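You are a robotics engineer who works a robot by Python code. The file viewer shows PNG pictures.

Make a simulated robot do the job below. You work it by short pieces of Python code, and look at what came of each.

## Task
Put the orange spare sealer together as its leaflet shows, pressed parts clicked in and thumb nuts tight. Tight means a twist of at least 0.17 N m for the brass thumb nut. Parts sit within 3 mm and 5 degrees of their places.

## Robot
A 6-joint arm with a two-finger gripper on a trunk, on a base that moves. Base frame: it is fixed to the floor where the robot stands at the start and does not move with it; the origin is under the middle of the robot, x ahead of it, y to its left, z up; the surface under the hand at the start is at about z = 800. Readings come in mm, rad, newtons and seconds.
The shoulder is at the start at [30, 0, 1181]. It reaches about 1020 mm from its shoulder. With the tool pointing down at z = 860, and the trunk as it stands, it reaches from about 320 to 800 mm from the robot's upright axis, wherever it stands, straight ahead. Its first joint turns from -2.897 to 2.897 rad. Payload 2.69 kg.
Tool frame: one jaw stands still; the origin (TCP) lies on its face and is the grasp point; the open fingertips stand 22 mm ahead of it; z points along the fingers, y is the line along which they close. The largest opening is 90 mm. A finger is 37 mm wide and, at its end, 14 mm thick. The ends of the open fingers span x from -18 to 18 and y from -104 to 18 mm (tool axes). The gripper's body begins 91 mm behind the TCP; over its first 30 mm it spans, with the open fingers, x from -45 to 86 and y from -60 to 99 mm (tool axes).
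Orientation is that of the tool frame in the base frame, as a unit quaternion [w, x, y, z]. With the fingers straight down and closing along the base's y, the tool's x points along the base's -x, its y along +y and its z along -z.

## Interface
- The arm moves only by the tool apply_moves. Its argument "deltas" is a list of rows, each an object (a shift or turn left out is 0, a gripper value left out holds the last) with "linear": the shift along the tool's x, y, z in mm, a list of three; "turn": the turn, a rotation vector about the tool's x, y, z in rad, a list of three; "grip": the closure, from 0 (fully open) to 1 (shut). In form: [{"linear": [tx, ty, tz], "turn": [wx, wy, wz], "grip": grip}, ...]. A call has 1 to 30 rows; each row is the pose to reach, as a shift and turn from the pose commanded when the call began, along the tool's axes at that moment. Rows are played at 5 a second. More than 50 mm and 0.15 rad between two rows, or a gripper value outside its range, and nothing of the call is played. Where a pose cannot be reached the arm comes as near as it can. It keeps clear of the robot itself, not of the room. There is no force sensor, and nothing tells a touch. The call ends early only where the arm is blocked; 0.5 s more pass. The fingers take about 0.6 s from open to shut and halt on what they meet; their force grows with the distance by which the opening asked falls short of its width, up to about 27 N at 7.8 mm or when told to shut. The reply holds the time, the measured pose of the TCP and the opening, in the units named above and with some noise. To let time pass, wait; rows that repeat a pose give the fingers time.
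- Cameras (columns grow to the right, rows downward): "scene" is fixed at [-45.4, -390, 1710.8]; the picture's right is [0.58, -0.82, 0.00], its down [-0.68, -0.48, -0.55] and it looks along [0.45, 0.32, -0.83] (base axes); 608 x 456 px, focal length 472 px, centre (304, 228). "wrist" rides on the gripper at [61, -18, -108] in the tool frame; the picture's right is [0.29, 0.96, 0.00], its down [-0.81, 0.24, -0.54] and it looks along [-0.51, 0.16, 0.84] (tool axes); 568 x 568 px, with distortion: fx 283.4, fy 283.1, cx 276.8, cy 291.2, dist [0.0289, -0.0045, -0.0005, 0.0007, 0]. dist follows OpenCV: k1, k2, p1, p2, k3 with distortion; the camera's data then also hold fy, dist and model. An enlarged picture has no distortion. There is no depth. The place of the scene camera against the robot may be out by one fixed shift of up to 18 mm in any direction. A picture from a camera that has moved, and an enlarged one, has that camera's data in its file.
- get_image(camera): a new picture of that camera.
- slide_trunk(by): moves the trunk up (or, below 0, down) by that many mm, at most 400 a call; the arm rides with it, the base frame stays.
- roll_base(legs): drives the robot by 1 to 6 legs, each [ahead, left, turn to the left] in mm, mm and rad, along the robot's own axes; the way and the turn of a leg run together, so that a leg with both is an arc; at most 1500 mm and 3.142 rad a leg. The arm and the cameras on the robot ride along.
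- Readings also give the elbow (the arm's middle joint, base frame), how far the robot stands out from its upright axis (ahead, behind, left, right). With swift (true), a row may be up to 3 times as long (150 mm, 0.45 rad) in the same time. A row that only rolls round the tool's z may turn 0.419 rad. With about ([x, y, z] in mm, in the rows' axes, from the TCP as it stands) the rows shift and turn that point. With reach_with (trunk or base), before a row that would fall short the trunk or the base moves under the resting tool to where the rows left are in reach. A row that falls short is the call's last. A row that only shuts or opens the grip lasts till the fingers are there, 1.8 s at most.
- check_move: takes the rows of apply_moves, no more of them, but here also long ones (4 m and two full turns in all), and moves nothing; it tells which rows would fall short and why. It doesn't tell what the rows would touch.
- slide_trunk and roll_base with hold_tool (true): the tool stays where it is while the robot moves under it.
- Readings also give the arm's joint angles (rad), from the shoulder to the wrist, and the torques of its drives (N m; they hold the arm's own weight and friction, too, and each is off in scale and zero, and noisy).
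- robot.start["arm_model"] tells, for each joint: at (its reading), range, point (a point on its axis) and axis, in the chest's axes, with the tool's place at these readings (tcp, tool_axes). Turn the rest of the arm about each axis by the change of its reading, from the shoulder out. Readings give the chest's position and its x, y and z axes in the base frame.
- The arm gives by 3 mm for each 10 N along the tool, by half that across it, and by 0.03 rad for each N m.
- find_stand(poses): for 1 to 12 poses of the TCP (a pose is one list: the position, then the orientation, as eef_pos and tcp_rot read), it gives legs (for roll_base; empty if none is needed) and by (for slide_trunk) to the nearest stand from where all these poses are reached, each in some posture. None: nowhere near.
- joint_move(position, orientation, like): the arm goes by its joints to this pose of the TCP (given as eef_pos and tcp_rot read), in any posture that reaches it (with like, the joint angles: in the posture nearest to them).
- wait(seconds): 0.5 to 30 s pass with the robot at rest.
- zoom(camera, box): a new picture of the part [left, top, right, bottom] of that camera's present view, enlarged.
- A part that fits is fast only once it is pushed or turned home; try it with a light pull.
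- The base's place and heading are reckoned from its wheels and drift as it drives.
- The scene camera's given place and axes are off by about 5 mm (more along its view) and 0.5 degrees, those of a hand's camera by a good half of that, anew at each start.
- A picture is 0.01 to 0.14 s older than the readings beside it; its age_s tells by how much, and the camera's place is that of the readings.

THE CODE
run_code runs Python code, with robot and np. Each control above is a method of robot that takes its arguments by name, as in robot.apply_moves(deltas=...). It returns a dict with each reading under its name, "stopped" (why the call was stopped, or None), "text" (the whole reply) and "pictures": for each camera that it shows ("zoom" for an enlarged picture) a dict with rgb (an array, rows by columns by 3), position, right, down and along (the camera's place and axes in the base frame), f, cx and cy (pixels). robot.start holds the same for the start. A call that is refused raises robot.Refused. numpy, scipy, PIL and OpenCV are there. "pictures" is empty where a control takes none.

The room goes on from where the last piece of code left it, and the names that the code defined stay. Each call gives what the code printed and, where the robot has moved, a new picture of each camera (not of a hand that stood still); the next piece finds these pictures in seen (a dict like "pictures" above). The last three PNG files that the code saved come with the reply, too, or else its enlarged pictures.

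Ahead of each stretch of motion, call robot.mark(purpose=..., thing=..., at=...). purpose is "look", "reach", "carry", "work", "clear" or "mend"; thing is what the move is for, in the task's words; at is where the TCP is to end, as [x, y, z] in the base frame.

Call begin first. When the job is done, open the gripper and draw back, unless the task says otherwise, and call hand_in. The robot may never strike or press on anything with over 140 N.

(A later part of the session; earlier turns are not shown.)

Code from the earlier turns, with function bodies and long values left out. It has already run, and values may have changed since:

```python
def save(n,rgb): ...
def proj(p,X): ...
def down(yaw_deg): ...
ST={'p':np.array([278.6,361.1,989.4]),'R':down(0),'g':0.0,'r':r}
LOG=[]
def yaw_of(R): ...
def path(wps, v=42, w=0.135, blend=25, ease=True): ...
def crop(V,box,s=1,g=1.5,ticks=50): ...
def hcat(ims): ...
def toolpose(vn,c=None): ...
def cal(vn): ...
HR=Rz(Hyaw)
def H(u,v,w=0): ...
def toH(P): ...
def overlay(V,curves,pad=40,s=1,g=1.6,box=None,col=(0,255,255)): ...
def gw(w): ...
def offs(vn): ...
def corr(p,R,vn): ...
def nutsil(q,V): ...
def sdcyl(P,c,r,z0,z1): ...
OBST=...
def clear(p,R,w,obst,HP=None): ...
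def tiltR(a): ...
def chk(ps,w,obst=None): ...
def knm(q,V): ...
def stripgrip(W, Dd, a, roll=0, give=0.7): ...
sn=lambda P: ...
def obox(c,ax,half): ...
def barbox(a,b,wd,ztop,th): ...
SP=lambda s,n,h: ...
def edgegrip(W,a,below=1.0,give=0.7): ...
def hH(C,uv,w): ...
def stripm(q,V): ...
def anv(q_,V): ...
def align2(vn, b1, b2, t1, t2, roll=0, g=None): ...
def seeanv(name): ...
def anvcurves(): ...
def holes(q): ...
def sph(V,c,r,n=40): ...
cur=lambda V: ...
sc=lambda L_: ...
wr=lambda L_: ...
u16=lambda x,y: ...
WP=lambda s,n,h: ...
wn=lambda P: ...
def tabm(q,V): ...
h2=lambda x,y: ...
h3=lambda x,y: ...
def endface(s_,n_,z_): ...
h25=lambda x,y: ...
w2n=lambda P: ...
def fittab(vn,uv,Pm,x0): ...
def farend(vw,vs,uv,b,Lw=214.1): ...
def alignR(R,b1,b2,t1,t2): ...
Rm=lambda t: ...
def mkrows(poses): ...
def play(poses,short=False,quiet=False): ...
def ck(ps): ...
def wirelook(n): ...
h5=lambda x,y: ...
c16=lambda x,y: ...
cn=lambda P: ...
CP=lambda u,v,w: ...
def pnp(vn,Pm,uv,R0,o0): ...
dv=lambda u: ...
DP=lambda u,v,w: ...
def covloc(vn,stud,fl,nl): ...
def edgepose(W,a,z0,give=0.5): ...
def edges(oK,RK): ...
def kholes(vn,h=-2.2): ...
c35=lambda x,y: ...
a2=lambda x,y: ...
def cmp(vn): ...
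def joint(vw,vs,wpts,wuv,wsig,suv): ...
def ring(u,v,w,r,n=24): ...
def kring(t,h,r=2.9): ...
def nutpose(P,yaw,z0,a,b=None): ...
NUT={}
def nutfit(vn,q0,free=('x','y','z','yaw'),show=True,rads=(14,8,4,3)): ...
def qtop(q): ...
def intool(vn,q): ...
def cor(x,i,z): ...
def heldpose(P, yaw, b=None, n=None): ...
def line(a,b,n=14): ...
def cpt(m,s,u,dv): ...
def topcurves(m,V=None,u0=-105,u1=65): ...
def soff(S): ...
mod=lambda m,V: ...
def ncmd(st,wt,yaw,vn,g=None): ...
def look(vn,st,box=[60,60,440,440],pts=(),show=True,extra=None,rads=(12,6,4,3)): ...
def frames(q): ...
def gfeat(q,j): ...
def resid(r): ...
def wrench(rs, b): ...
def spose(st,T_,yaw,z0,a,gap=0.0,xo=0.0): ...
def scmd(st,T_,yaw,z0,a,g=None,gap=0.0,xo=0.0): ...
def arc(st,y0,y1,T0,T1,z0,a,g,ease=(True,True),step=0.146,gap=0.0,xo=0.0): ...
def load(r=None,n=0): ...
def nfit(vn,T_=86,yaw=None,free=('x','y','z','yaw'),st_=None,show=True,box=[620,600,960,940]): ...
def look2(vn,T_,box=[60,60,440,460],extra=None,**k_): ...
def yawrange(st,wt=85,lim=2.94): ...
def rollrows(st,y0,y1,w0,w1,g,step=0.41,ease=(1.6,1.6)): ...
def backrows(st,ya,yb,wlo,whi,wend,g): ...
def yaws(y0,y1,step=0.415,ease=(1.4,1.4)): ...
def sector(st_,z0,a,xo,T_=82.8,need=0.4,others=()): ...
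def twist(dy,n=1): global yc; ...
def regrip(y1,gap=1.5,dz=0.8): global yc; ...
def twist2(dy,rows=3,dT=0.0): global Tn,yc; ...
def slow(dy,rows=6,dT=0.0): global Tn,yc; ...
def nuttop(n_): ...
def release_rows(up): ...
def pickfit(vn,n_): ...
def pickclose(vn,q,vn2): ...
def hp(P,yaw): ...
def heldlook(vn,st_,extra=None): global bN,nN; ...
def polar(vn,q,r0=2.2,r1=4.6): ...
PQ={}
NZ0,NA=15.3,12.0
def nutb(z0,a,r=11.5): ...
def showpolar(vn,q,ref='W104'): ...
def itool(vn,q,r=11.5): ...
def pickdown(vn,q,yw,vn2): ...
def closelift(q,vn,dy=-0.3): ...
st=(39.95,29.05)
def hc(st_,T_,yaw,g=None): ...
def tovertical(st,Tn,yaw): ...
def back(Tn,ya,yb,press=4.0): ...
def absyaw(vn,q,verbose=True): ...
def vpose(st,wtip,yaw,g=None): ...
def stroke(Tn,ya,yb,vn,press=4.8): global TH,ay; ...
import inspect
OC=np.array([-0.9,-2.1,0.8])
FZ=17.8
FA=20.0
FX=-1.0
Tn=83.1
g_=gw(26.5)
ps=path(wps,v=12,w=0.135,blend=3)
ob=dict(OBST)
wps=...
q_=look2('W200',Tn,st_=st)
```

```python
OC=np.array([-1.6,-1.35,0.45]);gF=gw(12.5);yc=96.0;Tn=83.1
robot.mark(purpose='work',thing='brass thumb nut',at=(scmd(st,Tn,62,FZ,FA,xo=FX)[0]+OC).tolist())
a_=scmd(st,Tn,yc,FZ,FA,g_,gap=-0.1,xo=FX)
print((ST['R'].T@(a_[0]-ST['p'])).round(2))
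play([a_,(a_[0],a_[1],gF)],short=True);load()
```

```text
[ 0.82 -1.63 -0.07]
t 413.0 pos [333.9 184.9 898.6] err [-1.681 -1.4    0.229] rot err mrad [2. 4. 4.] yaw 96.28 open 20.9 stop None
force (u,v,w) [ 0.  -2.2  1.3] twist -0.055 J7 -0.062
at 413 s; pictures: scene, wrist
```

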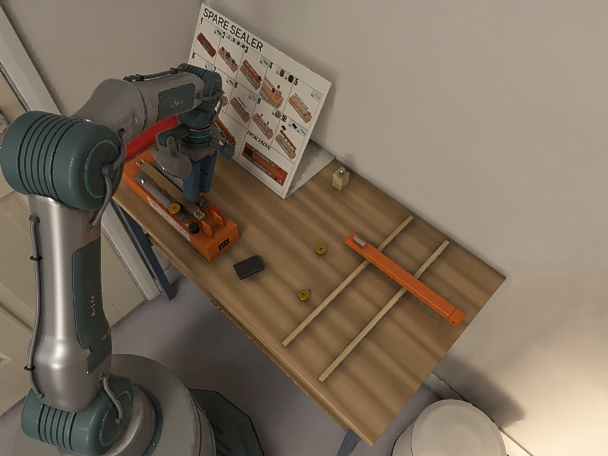

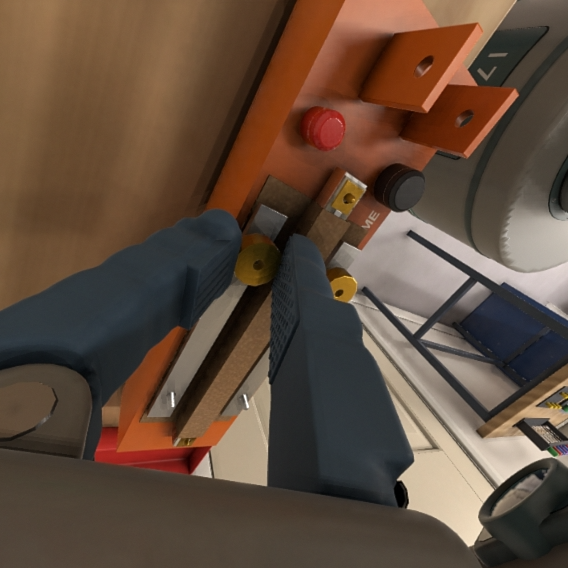

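```python
slow(24,rows=7,dT=-2.5)
q_=look2('W201',83.1,st_=st)
```

```text
yaw 72.0 open 20.9 lag 11 mrad force (u,v,w) [-0.9 -1.8  7.5] twist 0.214 J7 0.159
view corr [ 0.204 -0.336  0.156  1.349 -0.017 -0.501] edges px [0.4, 1.1, None, 0.4, -0.1, 0.6, -0.9, -0.1, -0.4, -1.2] pts []
offs [-1.52 -1.33  2.76]
nut top [40.35 28.84 83.13] in tool [ -0.41 -10.62  13.67] pad edge z 17.84 gap -0.64 yaw mod 30 5.2 flat off -7.6 err 0.70 n 51
at 415 s; pictures: scene, wrist, a.png
```

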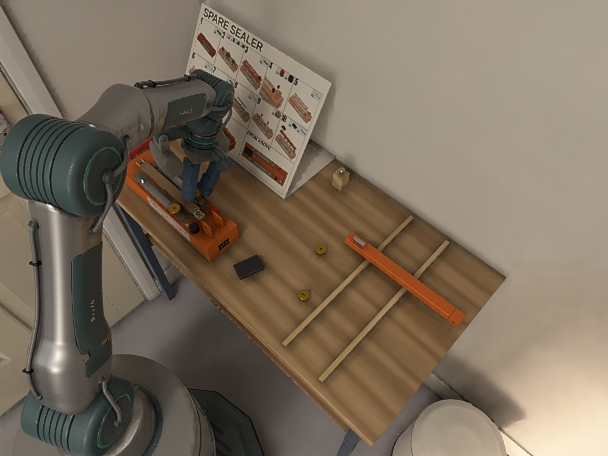

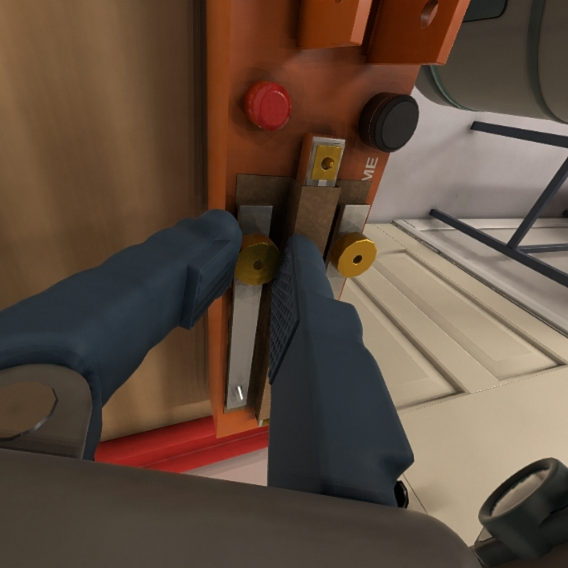

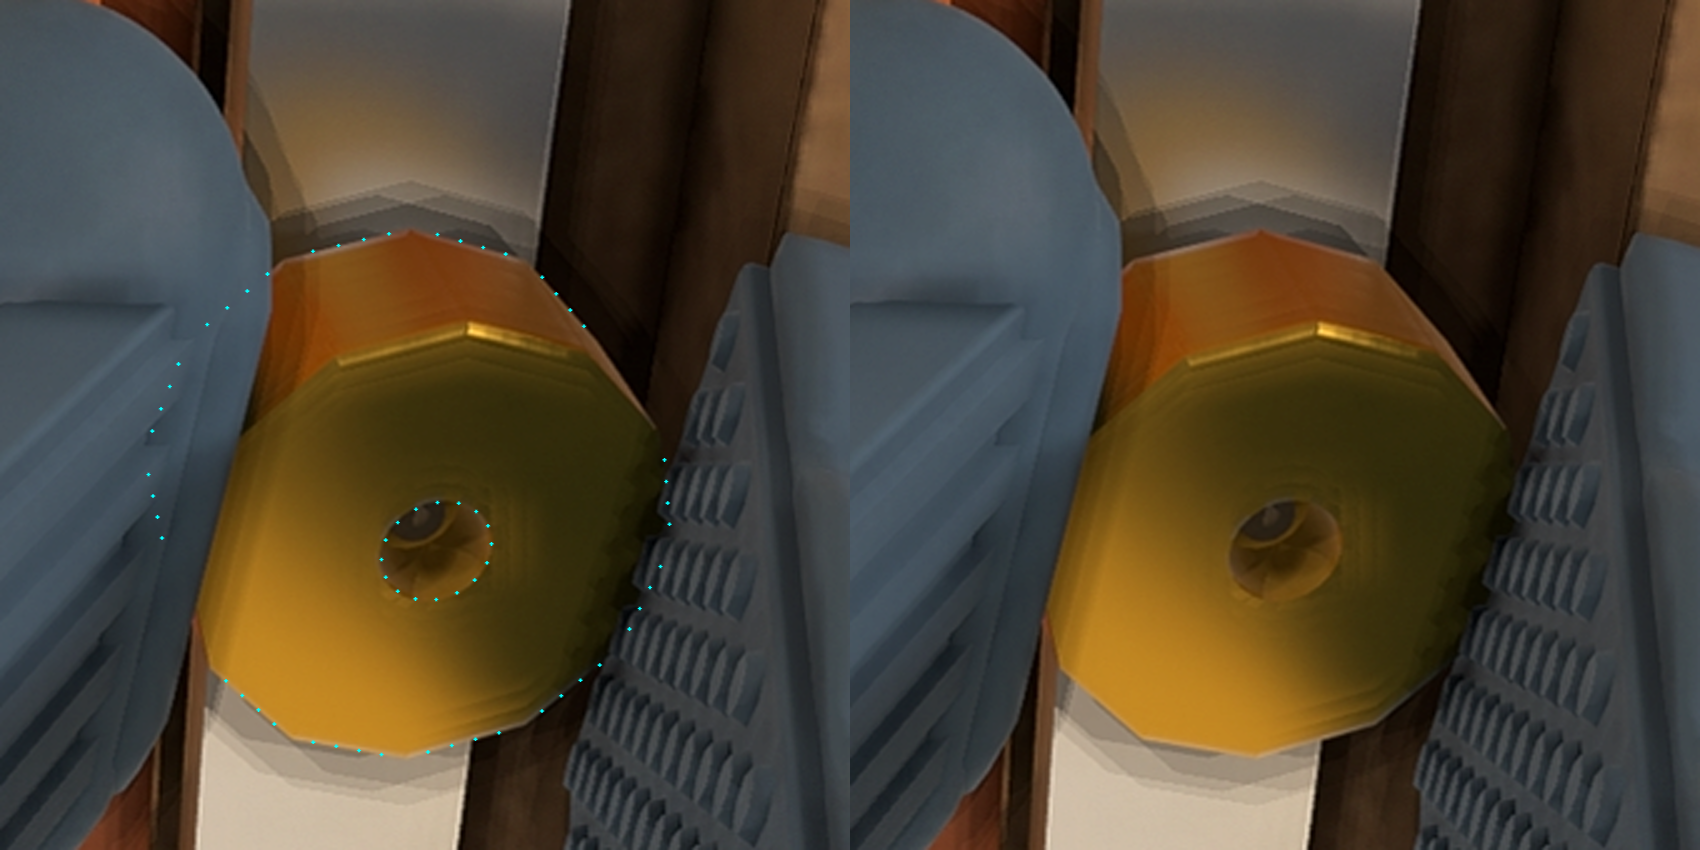

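```python
slow(8,rows=4,dT=-0.3)
q_=look2('W202',83.1,st_=st,show=False)
```

```text
yaw 64.0 open 20.9 lag 17 mrad force (u,v,w) [-0.2 -3.3  6. ] twist 0.272 J7 0.259
view corr [-0.374 -0.434 -0.98   1.003 -0.536  1.755] edges px [-0.4, 0.6, None, 0.3, -0.4, 0.4, -0.3, -0.1, -0.4, -0.9] pts []
offs [-1.47 -1.53  3.36]
nut top [40.46 28.9  83.34] in tool [ -0.37 -10.67  13.76] pad edge z 17.92 gap -0.59 yaw mod 30 0.1 flat off -5.0 err 0.76 n 51
at 416 s; pictures: scene, wrist, 2487_zoom.png, 2488_zoom.png, 2489_zoom.png
```

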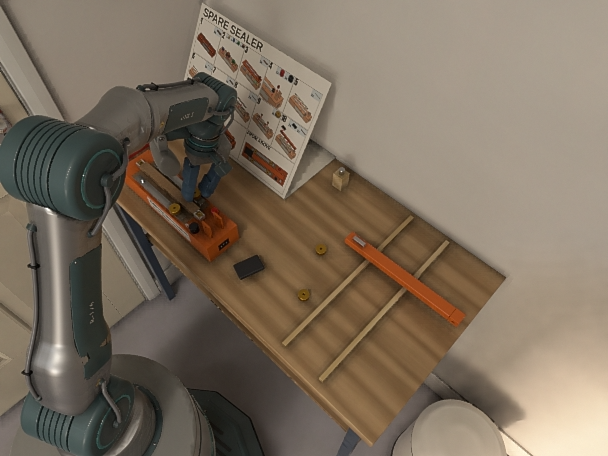

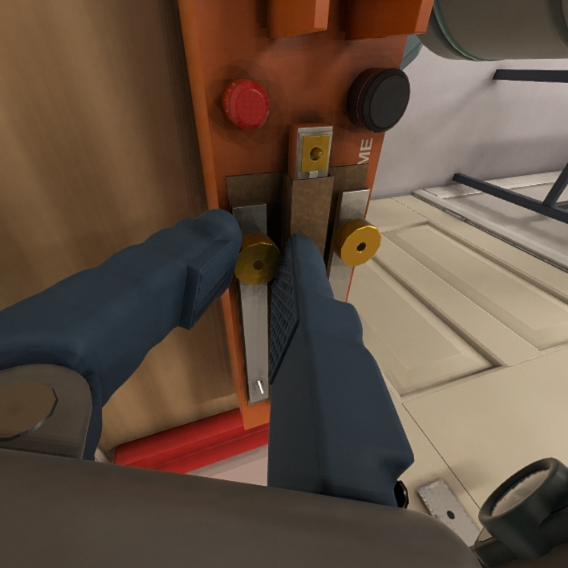

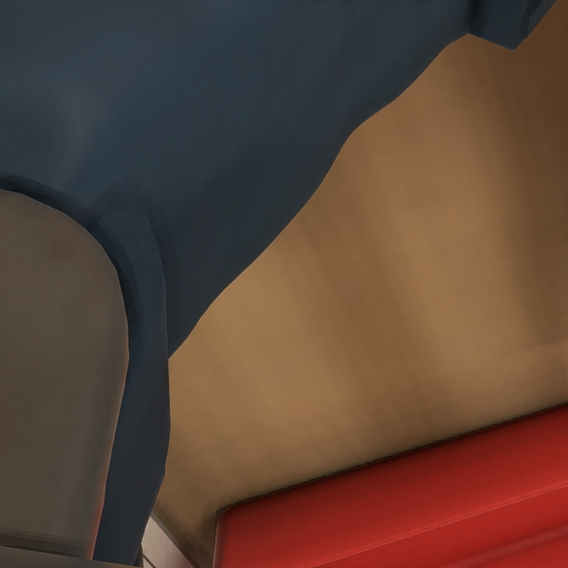

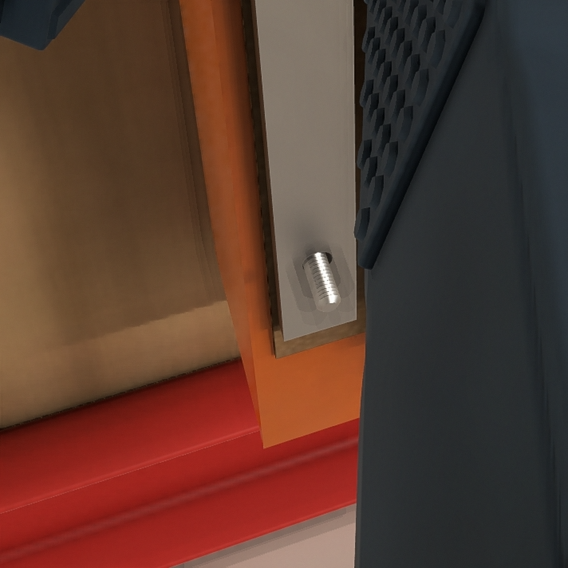

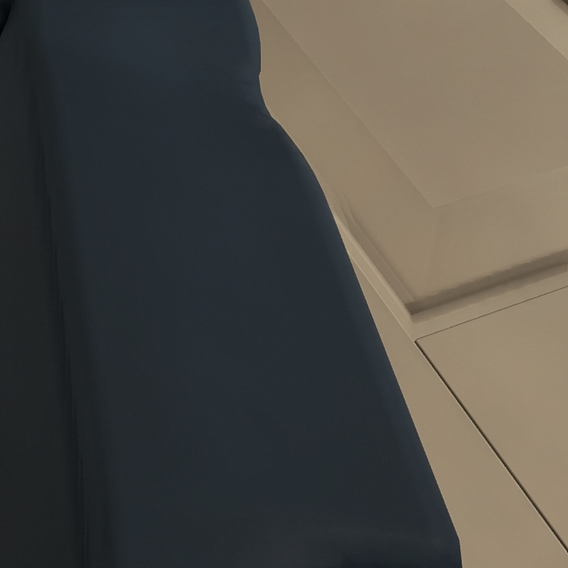

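```python
OBST['nFR']=lambda P:sdcyl(P,(40,29),12.4,68.8,83.2)
print(NUT, toH(nuttop('D')).round(1))
rows,p0,R0=release_rows(3.0)
pg,Rg=nutpose(nuttop('D'),100,NZ0,NA)
pa=pg+Rg[:,1]*2.5-Rg[:,2]*15
sv=dict(ST);ST['p']=p0;ST['g']=gw(28)
ps1=path([(p0+R0[:,1]*1.2-R0[:,2]*3,R0,gw(28)),(p0+R0[:,1]*1.2-R0[:,2]*14,R0,gw(28))],v=10,blend=2,ease=False)
ST['p']=ps1[-1][0]
ps2=path([(H(65,48,130),down(68)@tiltR(18),gw(30)),(H(250,122,105),down(92)@tiltR(13),None),(pa-Rg[:,2]*22,Rg,None),(pa,Rg,None)],v=44,blend=25)
ST.update(sv)
ps=rows+ps1+ps2
for p_,R_,_ in ps: print(toH(p_).round(1),'%.0f'%yaw_of(R_),clear(toH(p_+OC),HR.T@R_,28,OBST))
ck(ps)
```

```text
{'A': {'x': 355.4867216568053, 'y': -15.77853873249619, 'z': 803.6, 'h': 10, 'r': 12, 'yaw': 6.6240420575178005}, 'B': {'x': 228.48062331650235, 'y': -65.60561944988065, 'z': 803.2, 'h': 10, 'r': 12, 'yaw': 34.54080528436036}, 'C': {'x': 306.9696092636262, 'y': -136.5527555022961, 'z': 803.2, 'h': 10, 'r': 12, 'yaw': 12.55123840183984}, 'D': {'x': 420.6026338135073, 'y': -102.4278222471604, 'z': 803.2, 'h': 10, 'r': 12, 'yaw': 0.35212341602493047}} [315.1 149.1  14.9]
[37.7 25.  99.6] 64 (-0.0879385241572237, 'nFR')
[37.7 25.  99.6] 64 (-0.0879385241572237, 'nFR')
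[ 38.   26.2 106.5] 64 (1.5294743588186606, 'nFR')
[ 38.8  28.5 113.1] 64 (8.215903662435252, 'nFR')
[ 47.7  35.1 118.9] 65 (13.838469962838346, 'nFR')
[ 75.6  52.1 128.2] 69 (26.209052763644568, 'nFR')
[112.9  67.1 123.5] 74 (26.6509296448379, 'earF')
[150.2  82.1 118.5] 79 (42.69198182394829, 'cap')
[187.6  97.  113.4] 84 (62.45434028502789, 'earF')
[225.  112.  108.4] 89 (95.1667512596163, 'earF')
[260.9 126.   98.1] 93 (131.23643464315143, 'earF')
[294.5 138.3  79.1] 97 (166.09794804428108, 'earF')
[316.6 144.3  57.2] 100 (188.59828540565573, 'earF')
[317.4 141.8  45. ] 100 (188.62288266743965, 'earF')
14 every row is in reach
at 416 s; pictures: scene, wrist
```

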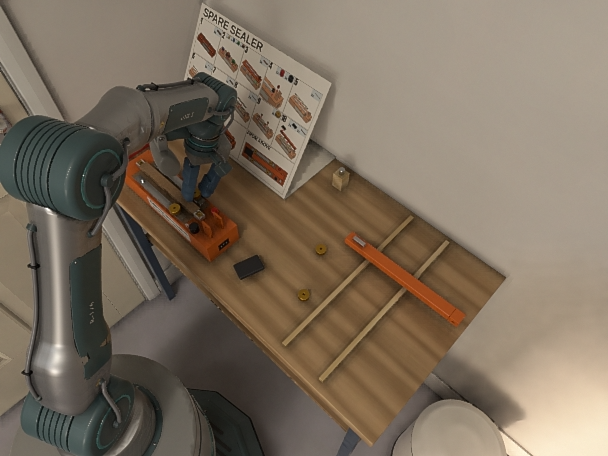

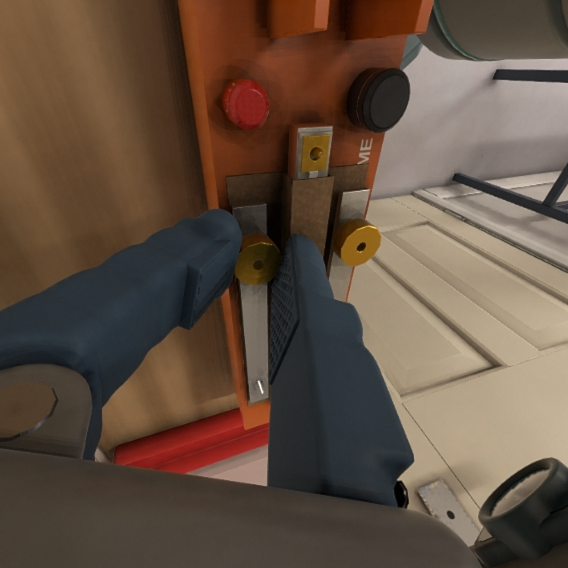

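```python
robot.mark(purpose='clear',thing='brass thumb nut',at=ps1[-1][0].tolist())
play(rows,quiet=True);print(ST['r']['opening'])
st=(-80.05,29.05)
robot.mark(purpose='reach',thing='brass thumb nut',at=pg.tolist())
play(ps1+ps2)
q=pickfit('W203','D');PQ['W203']=q;absyaw('W203',q);showpolar('W203',q)
C=cal('W203');c_=proj(C,qtop(q)[None])[0];b_=[int(c_[0]-200),int(c_[1]-200),int(c_[0]+200),int(c_[1]+200)]
save('a.png',hcat([overlay(C,nutsil(q,C),s=2,g=1.5,box=b_),crop(C,b_,2,1.5)]))
```

```text
28.0
t 419.3 pos [ 413.5 -105.9  843.3] err [ 0.427 -2.145 -0.758] rot err mrad [ 5. -4.  6.] yaw 100.39 open 30.0 stop None
   q [0.171, 0.56, 0.0, 1.627, -0.073, 1.147, -1.881] tau [0.77, -28.99, -1.55, -11.32, -0.22, 0.06, 0.13] chest [-138.0, -0.8, 941.2]
{'x': 420.47, 'y': -102.68, 'z': 803.6, 'yaw': 1.44} n 64 med px 0.24
top centre in tool [ -1.41 -13.29  28.35] pad edge z 30.85 gap 1.55 axis [-0.003  0.204 -0.979] flat off -8.8
offs [ 0.56 -1.68  0.  ] [ 4. -3.  4.]
W203 abs yaw 331.4 scores [(0.32, 331), (0.31, 241), (0.3, 151)]
at 419 s; pictures: scene, wrist, b.png, a.png
```

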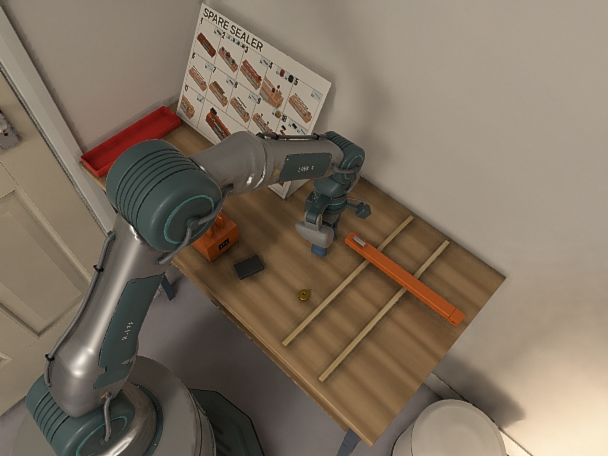

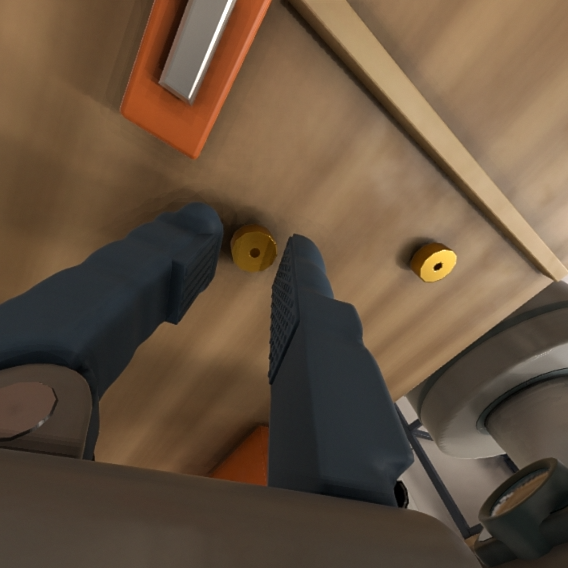

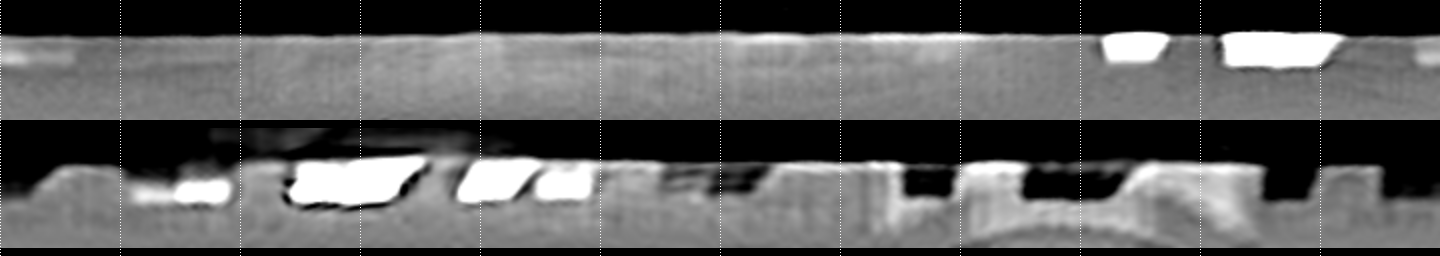

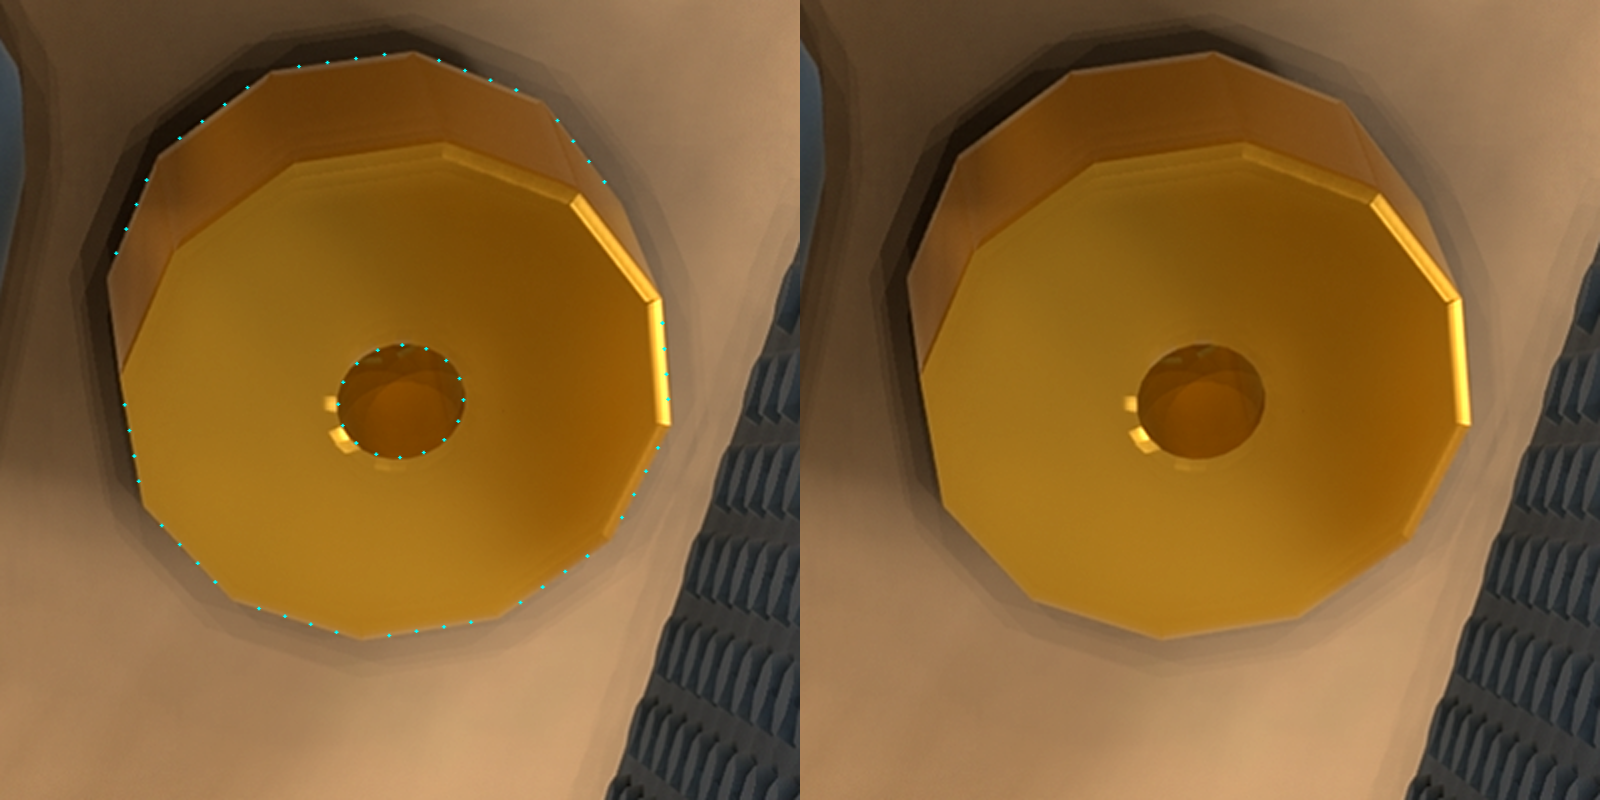

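```python
q,(b_,n_)=pickdown('W203',q,128.9,'W204');PQ['W204']=q;absyaw('W204',q);showpolar('W204',q)
C=cal('W204');c_=proj(C,qtop(q)[None])[0];bx=[int(c_[0]-300),int(c_[1]-250),int(c_[0]+300),int(c_[1]+250)]
save('a.png',overlay(C,nutsil(q,C),s=2,g=1.5,box=bx))
```

```text
t 421.6 pos [ 413.5 -107.3  828.8] err [ 0.146 -1.018  0.221] rot err mrad [ 8. -1.  3.] yaw 128.91 open 28.2 stop None
   q [0.136, 0.555, 0.0, 1.686, -0.171, 1.054, -2.29] tau [0.07, -28.89, -1.48, -10.55, -0.15, 0.13, 0.12] chest [-138.0, -0.7, 941.2]
{'x': 420.1, 'y': -101.94, 'z': 803.66, 'yaw': 0.87} n 64 med px 0.27
top centre [  0.8  -11.68  12.94] pad edge z 15.32 gap 0.43 lean to nut 11.9 / -0.3 flat off -8.0
W204 abs yaw 210.9 scores [(0.19, 211), (0.15, 181), (0.08, 271)]
at 422 s; pictures: scene, wrist, b.png, a.png
```

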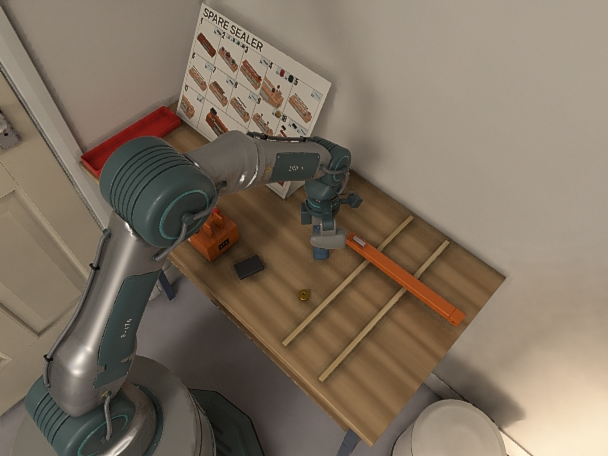

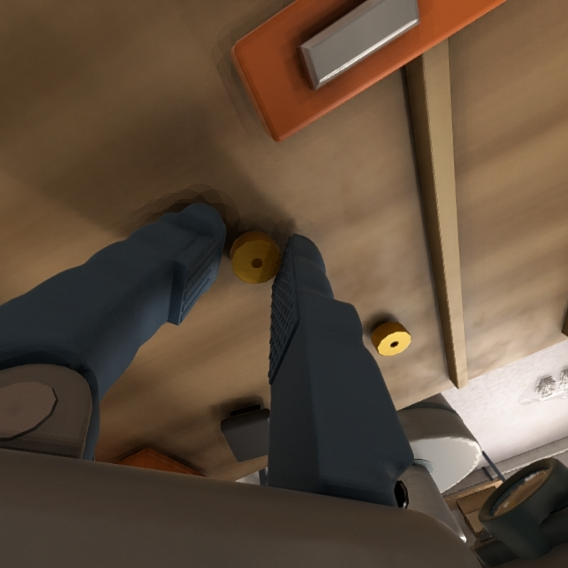

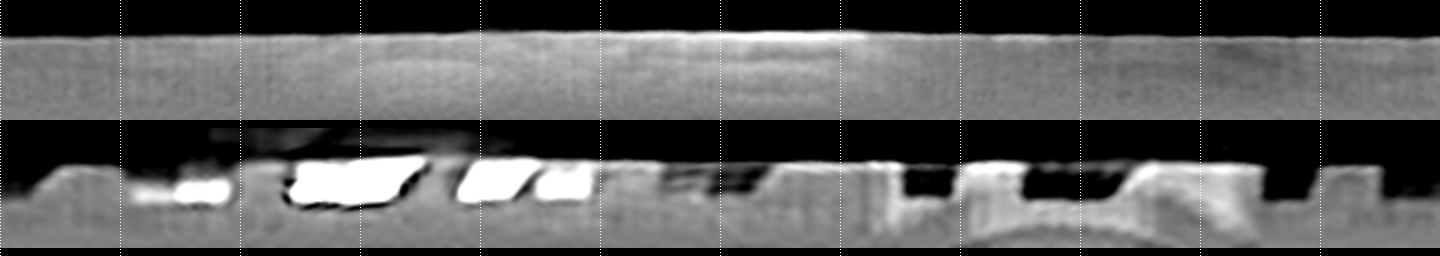

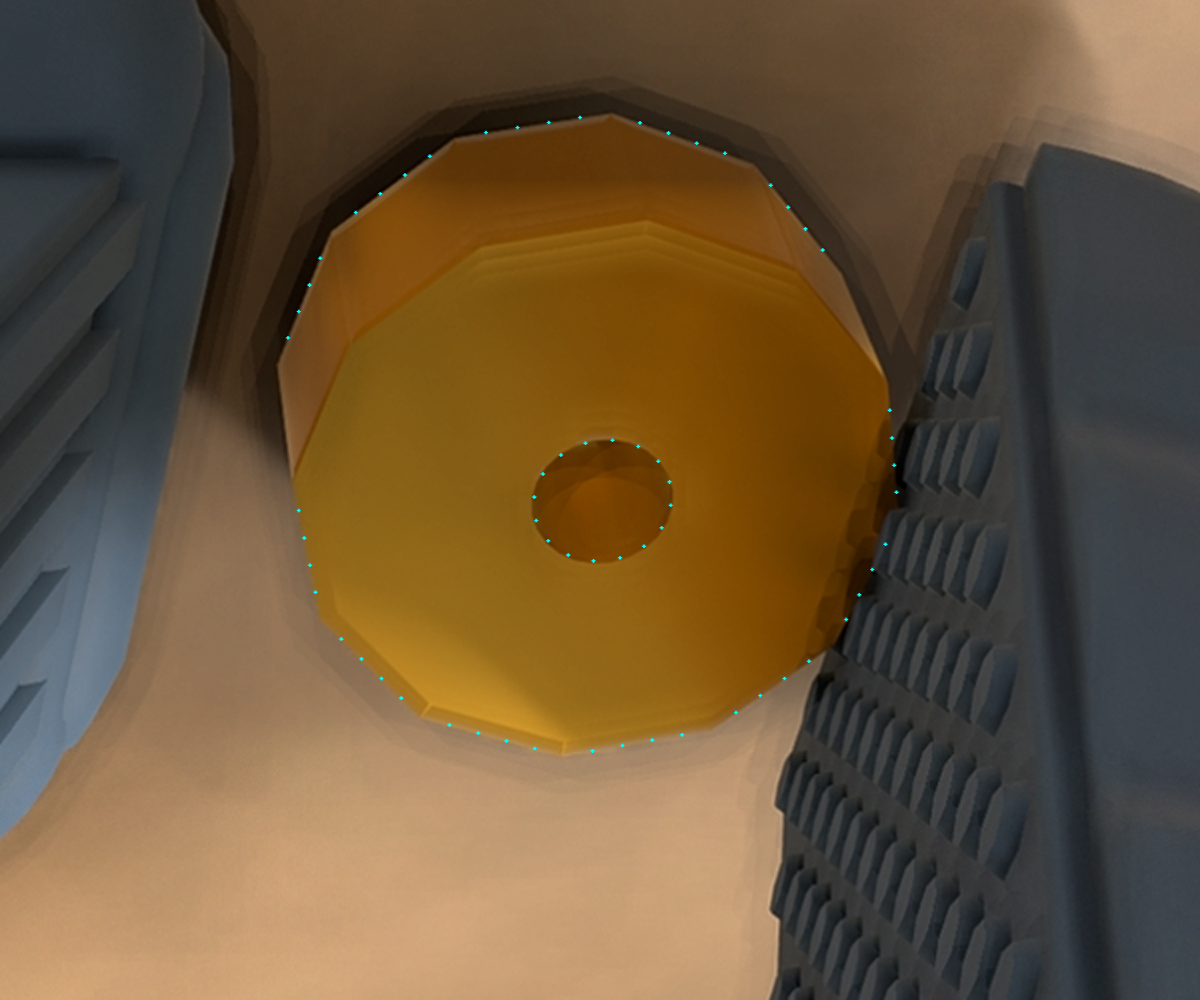

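```python
q,(bN,nN)=closelift(q,'W205',dy=-0.4);PQ['W205']=q
C=cal('W205');c_=proj(C,qtop(q)[None])[0];bx=[int(c_[0]-300),int(c_[1]-250),int(c_[0]+300),int(c_[1]+250)]
save('a.png',overlay(C,nutsil(q,C),s=2,g=1.5,box=bx))
print(globals().get('OCc'))
```

```text
t 422.7 pos [ 413.6 -107.3  828.6] err [ 0.246 -1.018  0.021] rot err mrad [ 2. -3.  4.] yaw 128.88 open 21.5 stop None
t 423.5 pos [ 412.5 -107.2  839.1] err [-0.854 -0.918 -1.479] rot err mrad [6. 0. 3.] yaw 128.90 open 21.5 stop None
   q [0.134, 0.539, 0.0, 1.679, -0.171, 1.075, -2.29] tau [1.04, -28.72, -1.57, -11.48, -0.21, 0.17, 0.06] chest [-138.1, -0.8, 941.2]
{'x': 419.49, 'y': -102.2, 'z': 814.56, 'yaw': 1.21, 'rx': -0.06, 'ry': -0.61} n 58 med px 0.33
top centre [  0.93 -11.18  12.95] pad edge z 15.45 gap -0.04 lean to nut 12.6 / -0.6 flat off -7.6
[-0.5 -0.5  1. ]
at 423 s; pictures: scene, wrist, a.png
```

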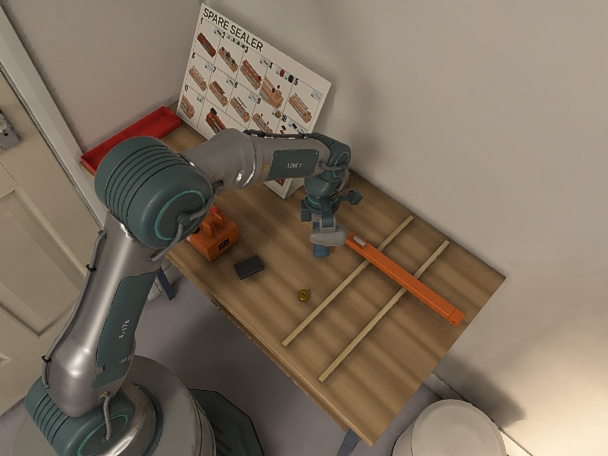

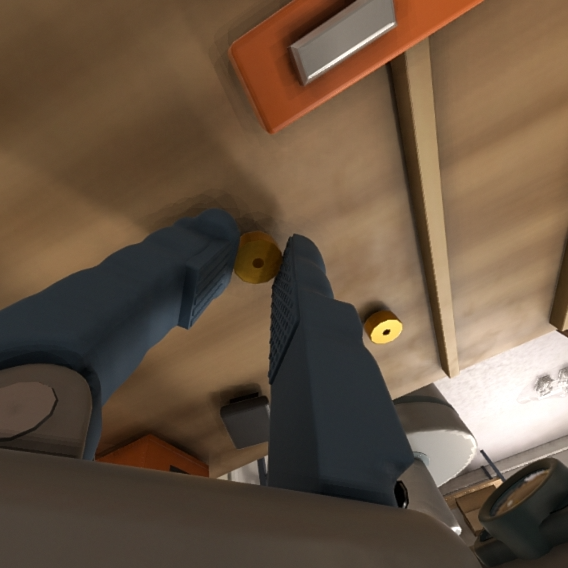

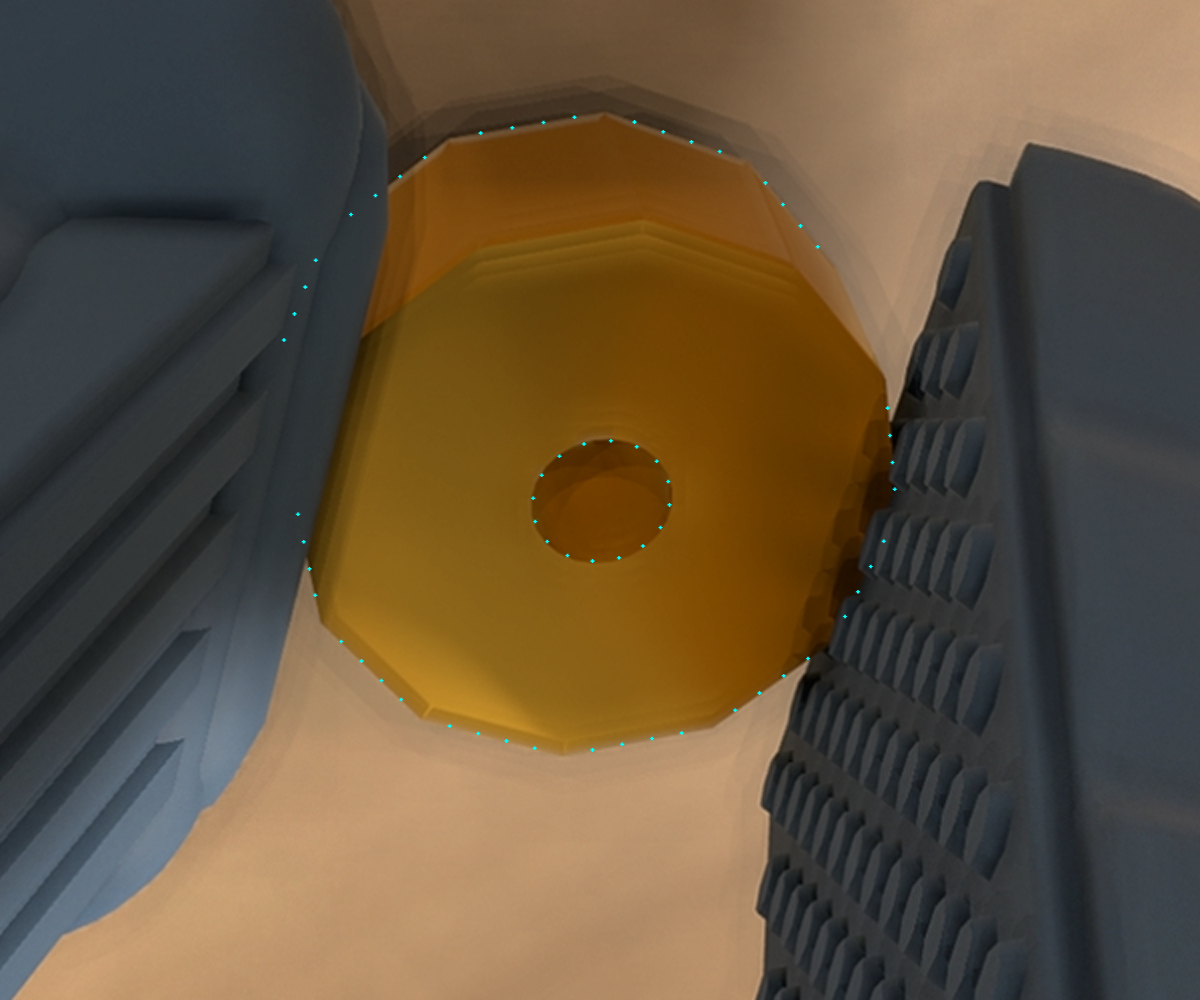

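```python
FREE=[(-80,-29),(-80,29)];FO=(q['yaw']-yaw_of(ST['R'])+15)%30-15;print(FO)
OCc=np.array([-0.5,-0.5,1.0])
for y_ in (190,175,160,135,100,80,40,0,-15,-30):
    p_,R_=heldpose(H(*st,86),y_);o_={k_:f for k_,f in OBST.items() if k_!='sFL'}
    print(y_,clear(toH(p_),HR.T@R_,22,o_))
print(yawrange(st))
wps=[hp(H(300,140,55),131),hp(H(170,85,108),140),hp(H(-50,40,114),157),hp(H(*st,111),160),hp(H(*st,100),160)]
ps=path(wps,v=44,blend=28);chk(ps,22);ck(ps)
```

```text
-7.45735542510873
190 (-0.8868968889947269, 'hat')
175 (0.1115027994041089, 'hat')
160 (0.5978400862836679, 'hat')
135 (0.5664935955895771, 'hat')
100 (0.6291865769777303, 'hat')
80 (1.2223960304539854, 'hat')
40 (0.2530286886487545, 'hat')
0 (0.2530286886487545, 'hat')
-15 (0.030273506249304916, 'hat')
-30 (-1.1308911949378597, 'hat')
(np.float64(201.90140939164323), np.float64(-134.99777414528083))
least clearance (13.597840086283654, 'hat')
12 every row is in reach
at 423 s; pictures: scene, wrist
```

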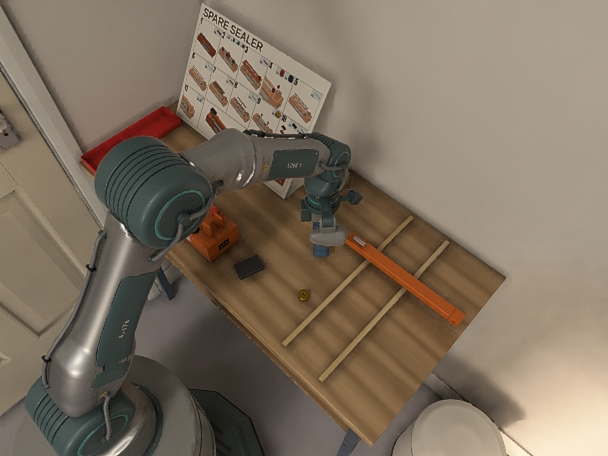

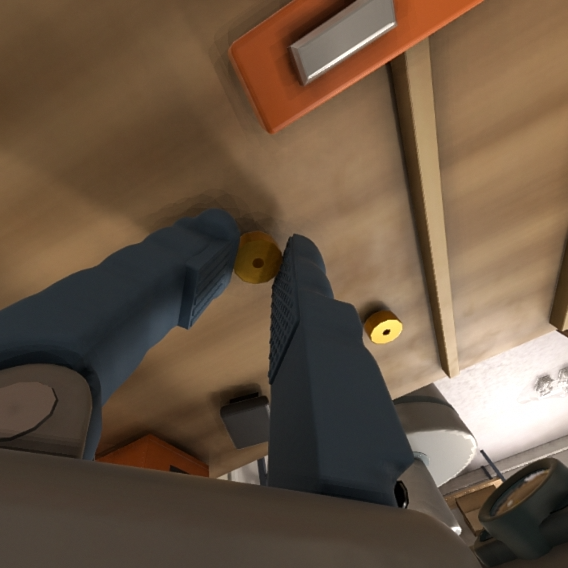

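```python
play(ps)
qh,b_,n_=heldlook('W206',st)
```

```text
t 426.9 pos [351.6 297.7 913.6] err [-0.92  -0.837  0.496] rot err mrad [ 3. -2.  2.] yaw 160.24 open 21.5 stop None
   q [-0.62, 0.515, 0.0, 1.503, -0.119, 1.306, -2.133] tau [0.61, -29.57, -1.53, -12.01, -0.24, 0.17, 0.14] chest [-137.6, 0.6, 940.7]
view corr [-0.434 -0.302  0.11   1.14   1.843  0.655] edges px [0.6, 0.4, 0.3, 0.3, 0.6, -0.2, None, -0.7, -0.4, -1.4] pts []
{'x': 354.17, 'y': 304.99, 'z': 888.23, 'yaw': 152.69, 'rx': -0.06, 'ry': -0.95} n 56 med px 0.37
top centre in tool [  0.52 -11.17  13.68] pad edge z 16.18 gap -0.57 axis [ 0.004  0.216 -0.976] flat off -7.6
top [-79.41  27.91  99.2 ] hub [-79.5  27.7  85.2] offs [-1.25 -1.04  0.88]
at 427 s; pictures: scene, wrist, a.png
```

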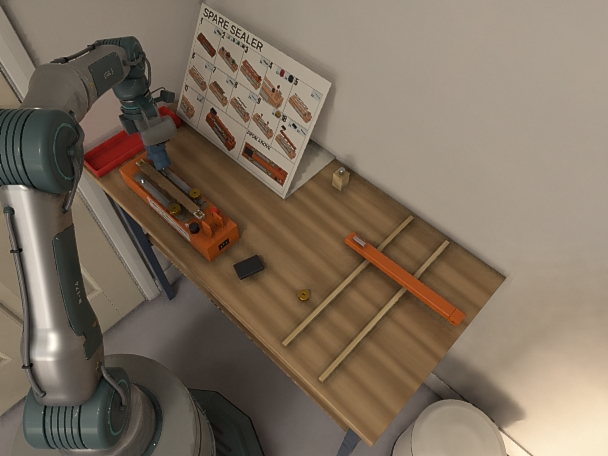

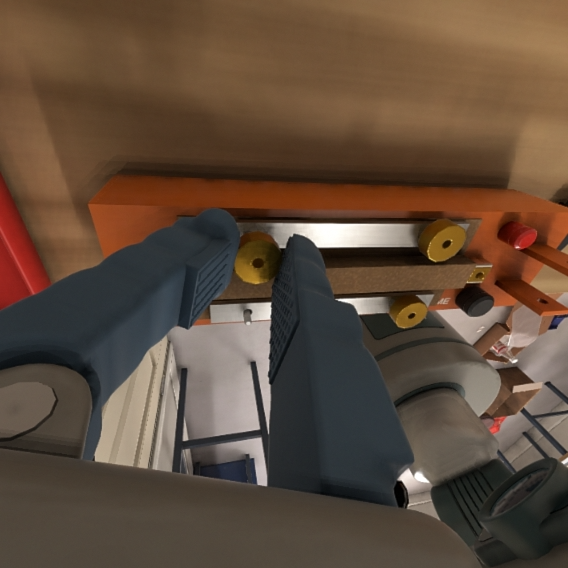

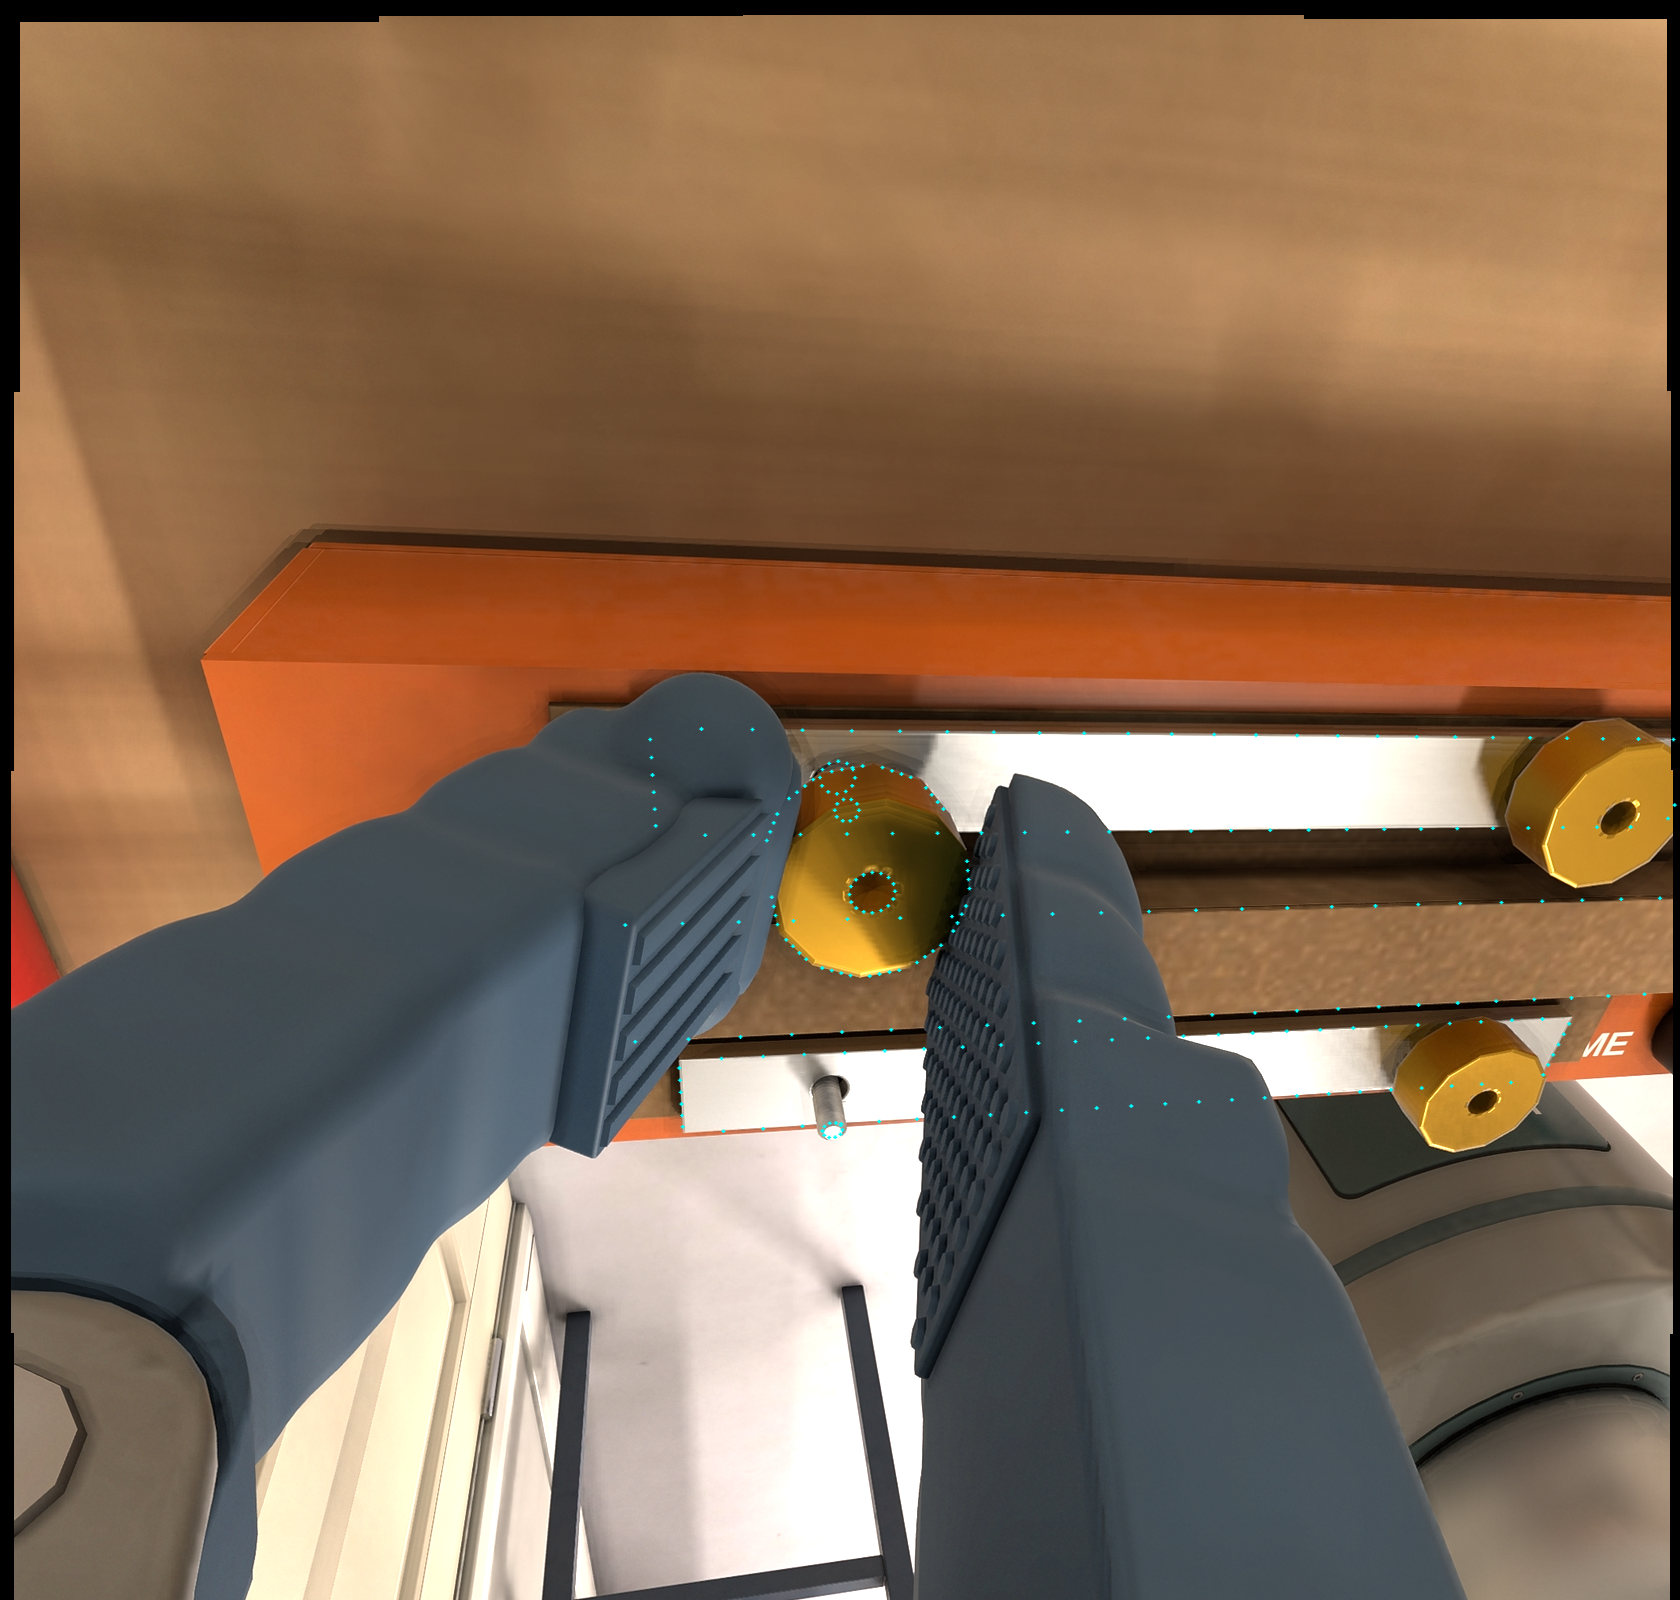

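```python
robot.mark(purpose='carry',thing='brass thumb nut',at=heldpose(H(*st,86),160)[0].tolist())
play([ncmd(st,96.5,160,'W206',ST['g']),ncmd(st,93.2,160,'W206',ST['g']),ncmd(st,91.0,160,'W206',ST['g'])]);load()
qh,b_,n_=heldlook('W207',st)
p_,R_=toolpose('W207');print(toH(p_+R_@bN))
```

```text
t 427.8 pos [352.4 299.1 904.9] err [-0.866  0.021  0.675] rot err mrad [ 6. -2.  4.] yaw 160.24 open 21.5 stop None
   q [-0.621, 0.525, 0.0, 1.51, -0.119, 1.29, -2.129] tau [0.85, -29.27, -1.49, -12.08, -0.17, 0.09, 0.08] chest [-137.5, 0.7, 940.6]
force (u,v,w) [ 0.  -0.1 -0.5] twist 0.006 J7 -0.002
view corr [-0.078 -0.379  0.355  1.927  1.94   1.14 ] edges px [0.8, 0.5, 0.2, -0.2, 0.7, 0.2, None, None, -0.2, -1.2] pts []
{'x': 355.52, 'y': 306.1, 'z': 880.43, 'yaw': 152.39, 'rx': -0.52, 'ry': -0.5} n 55 med px 0.28
top centre in tool [  1.08 -11.24  12.64] pad edge z 15.14 gap -0.50 axis [-0.005  0.225 -0.974] flat off -7.9
top [-80.65  29.    91.4 ] hub [-80.81  28.93  77.4 ] offs [-1.36 -0.57  0.97]
[-80.56   28.831  91.114]
at 428 s; pictures: scene, wrist, a.png
```

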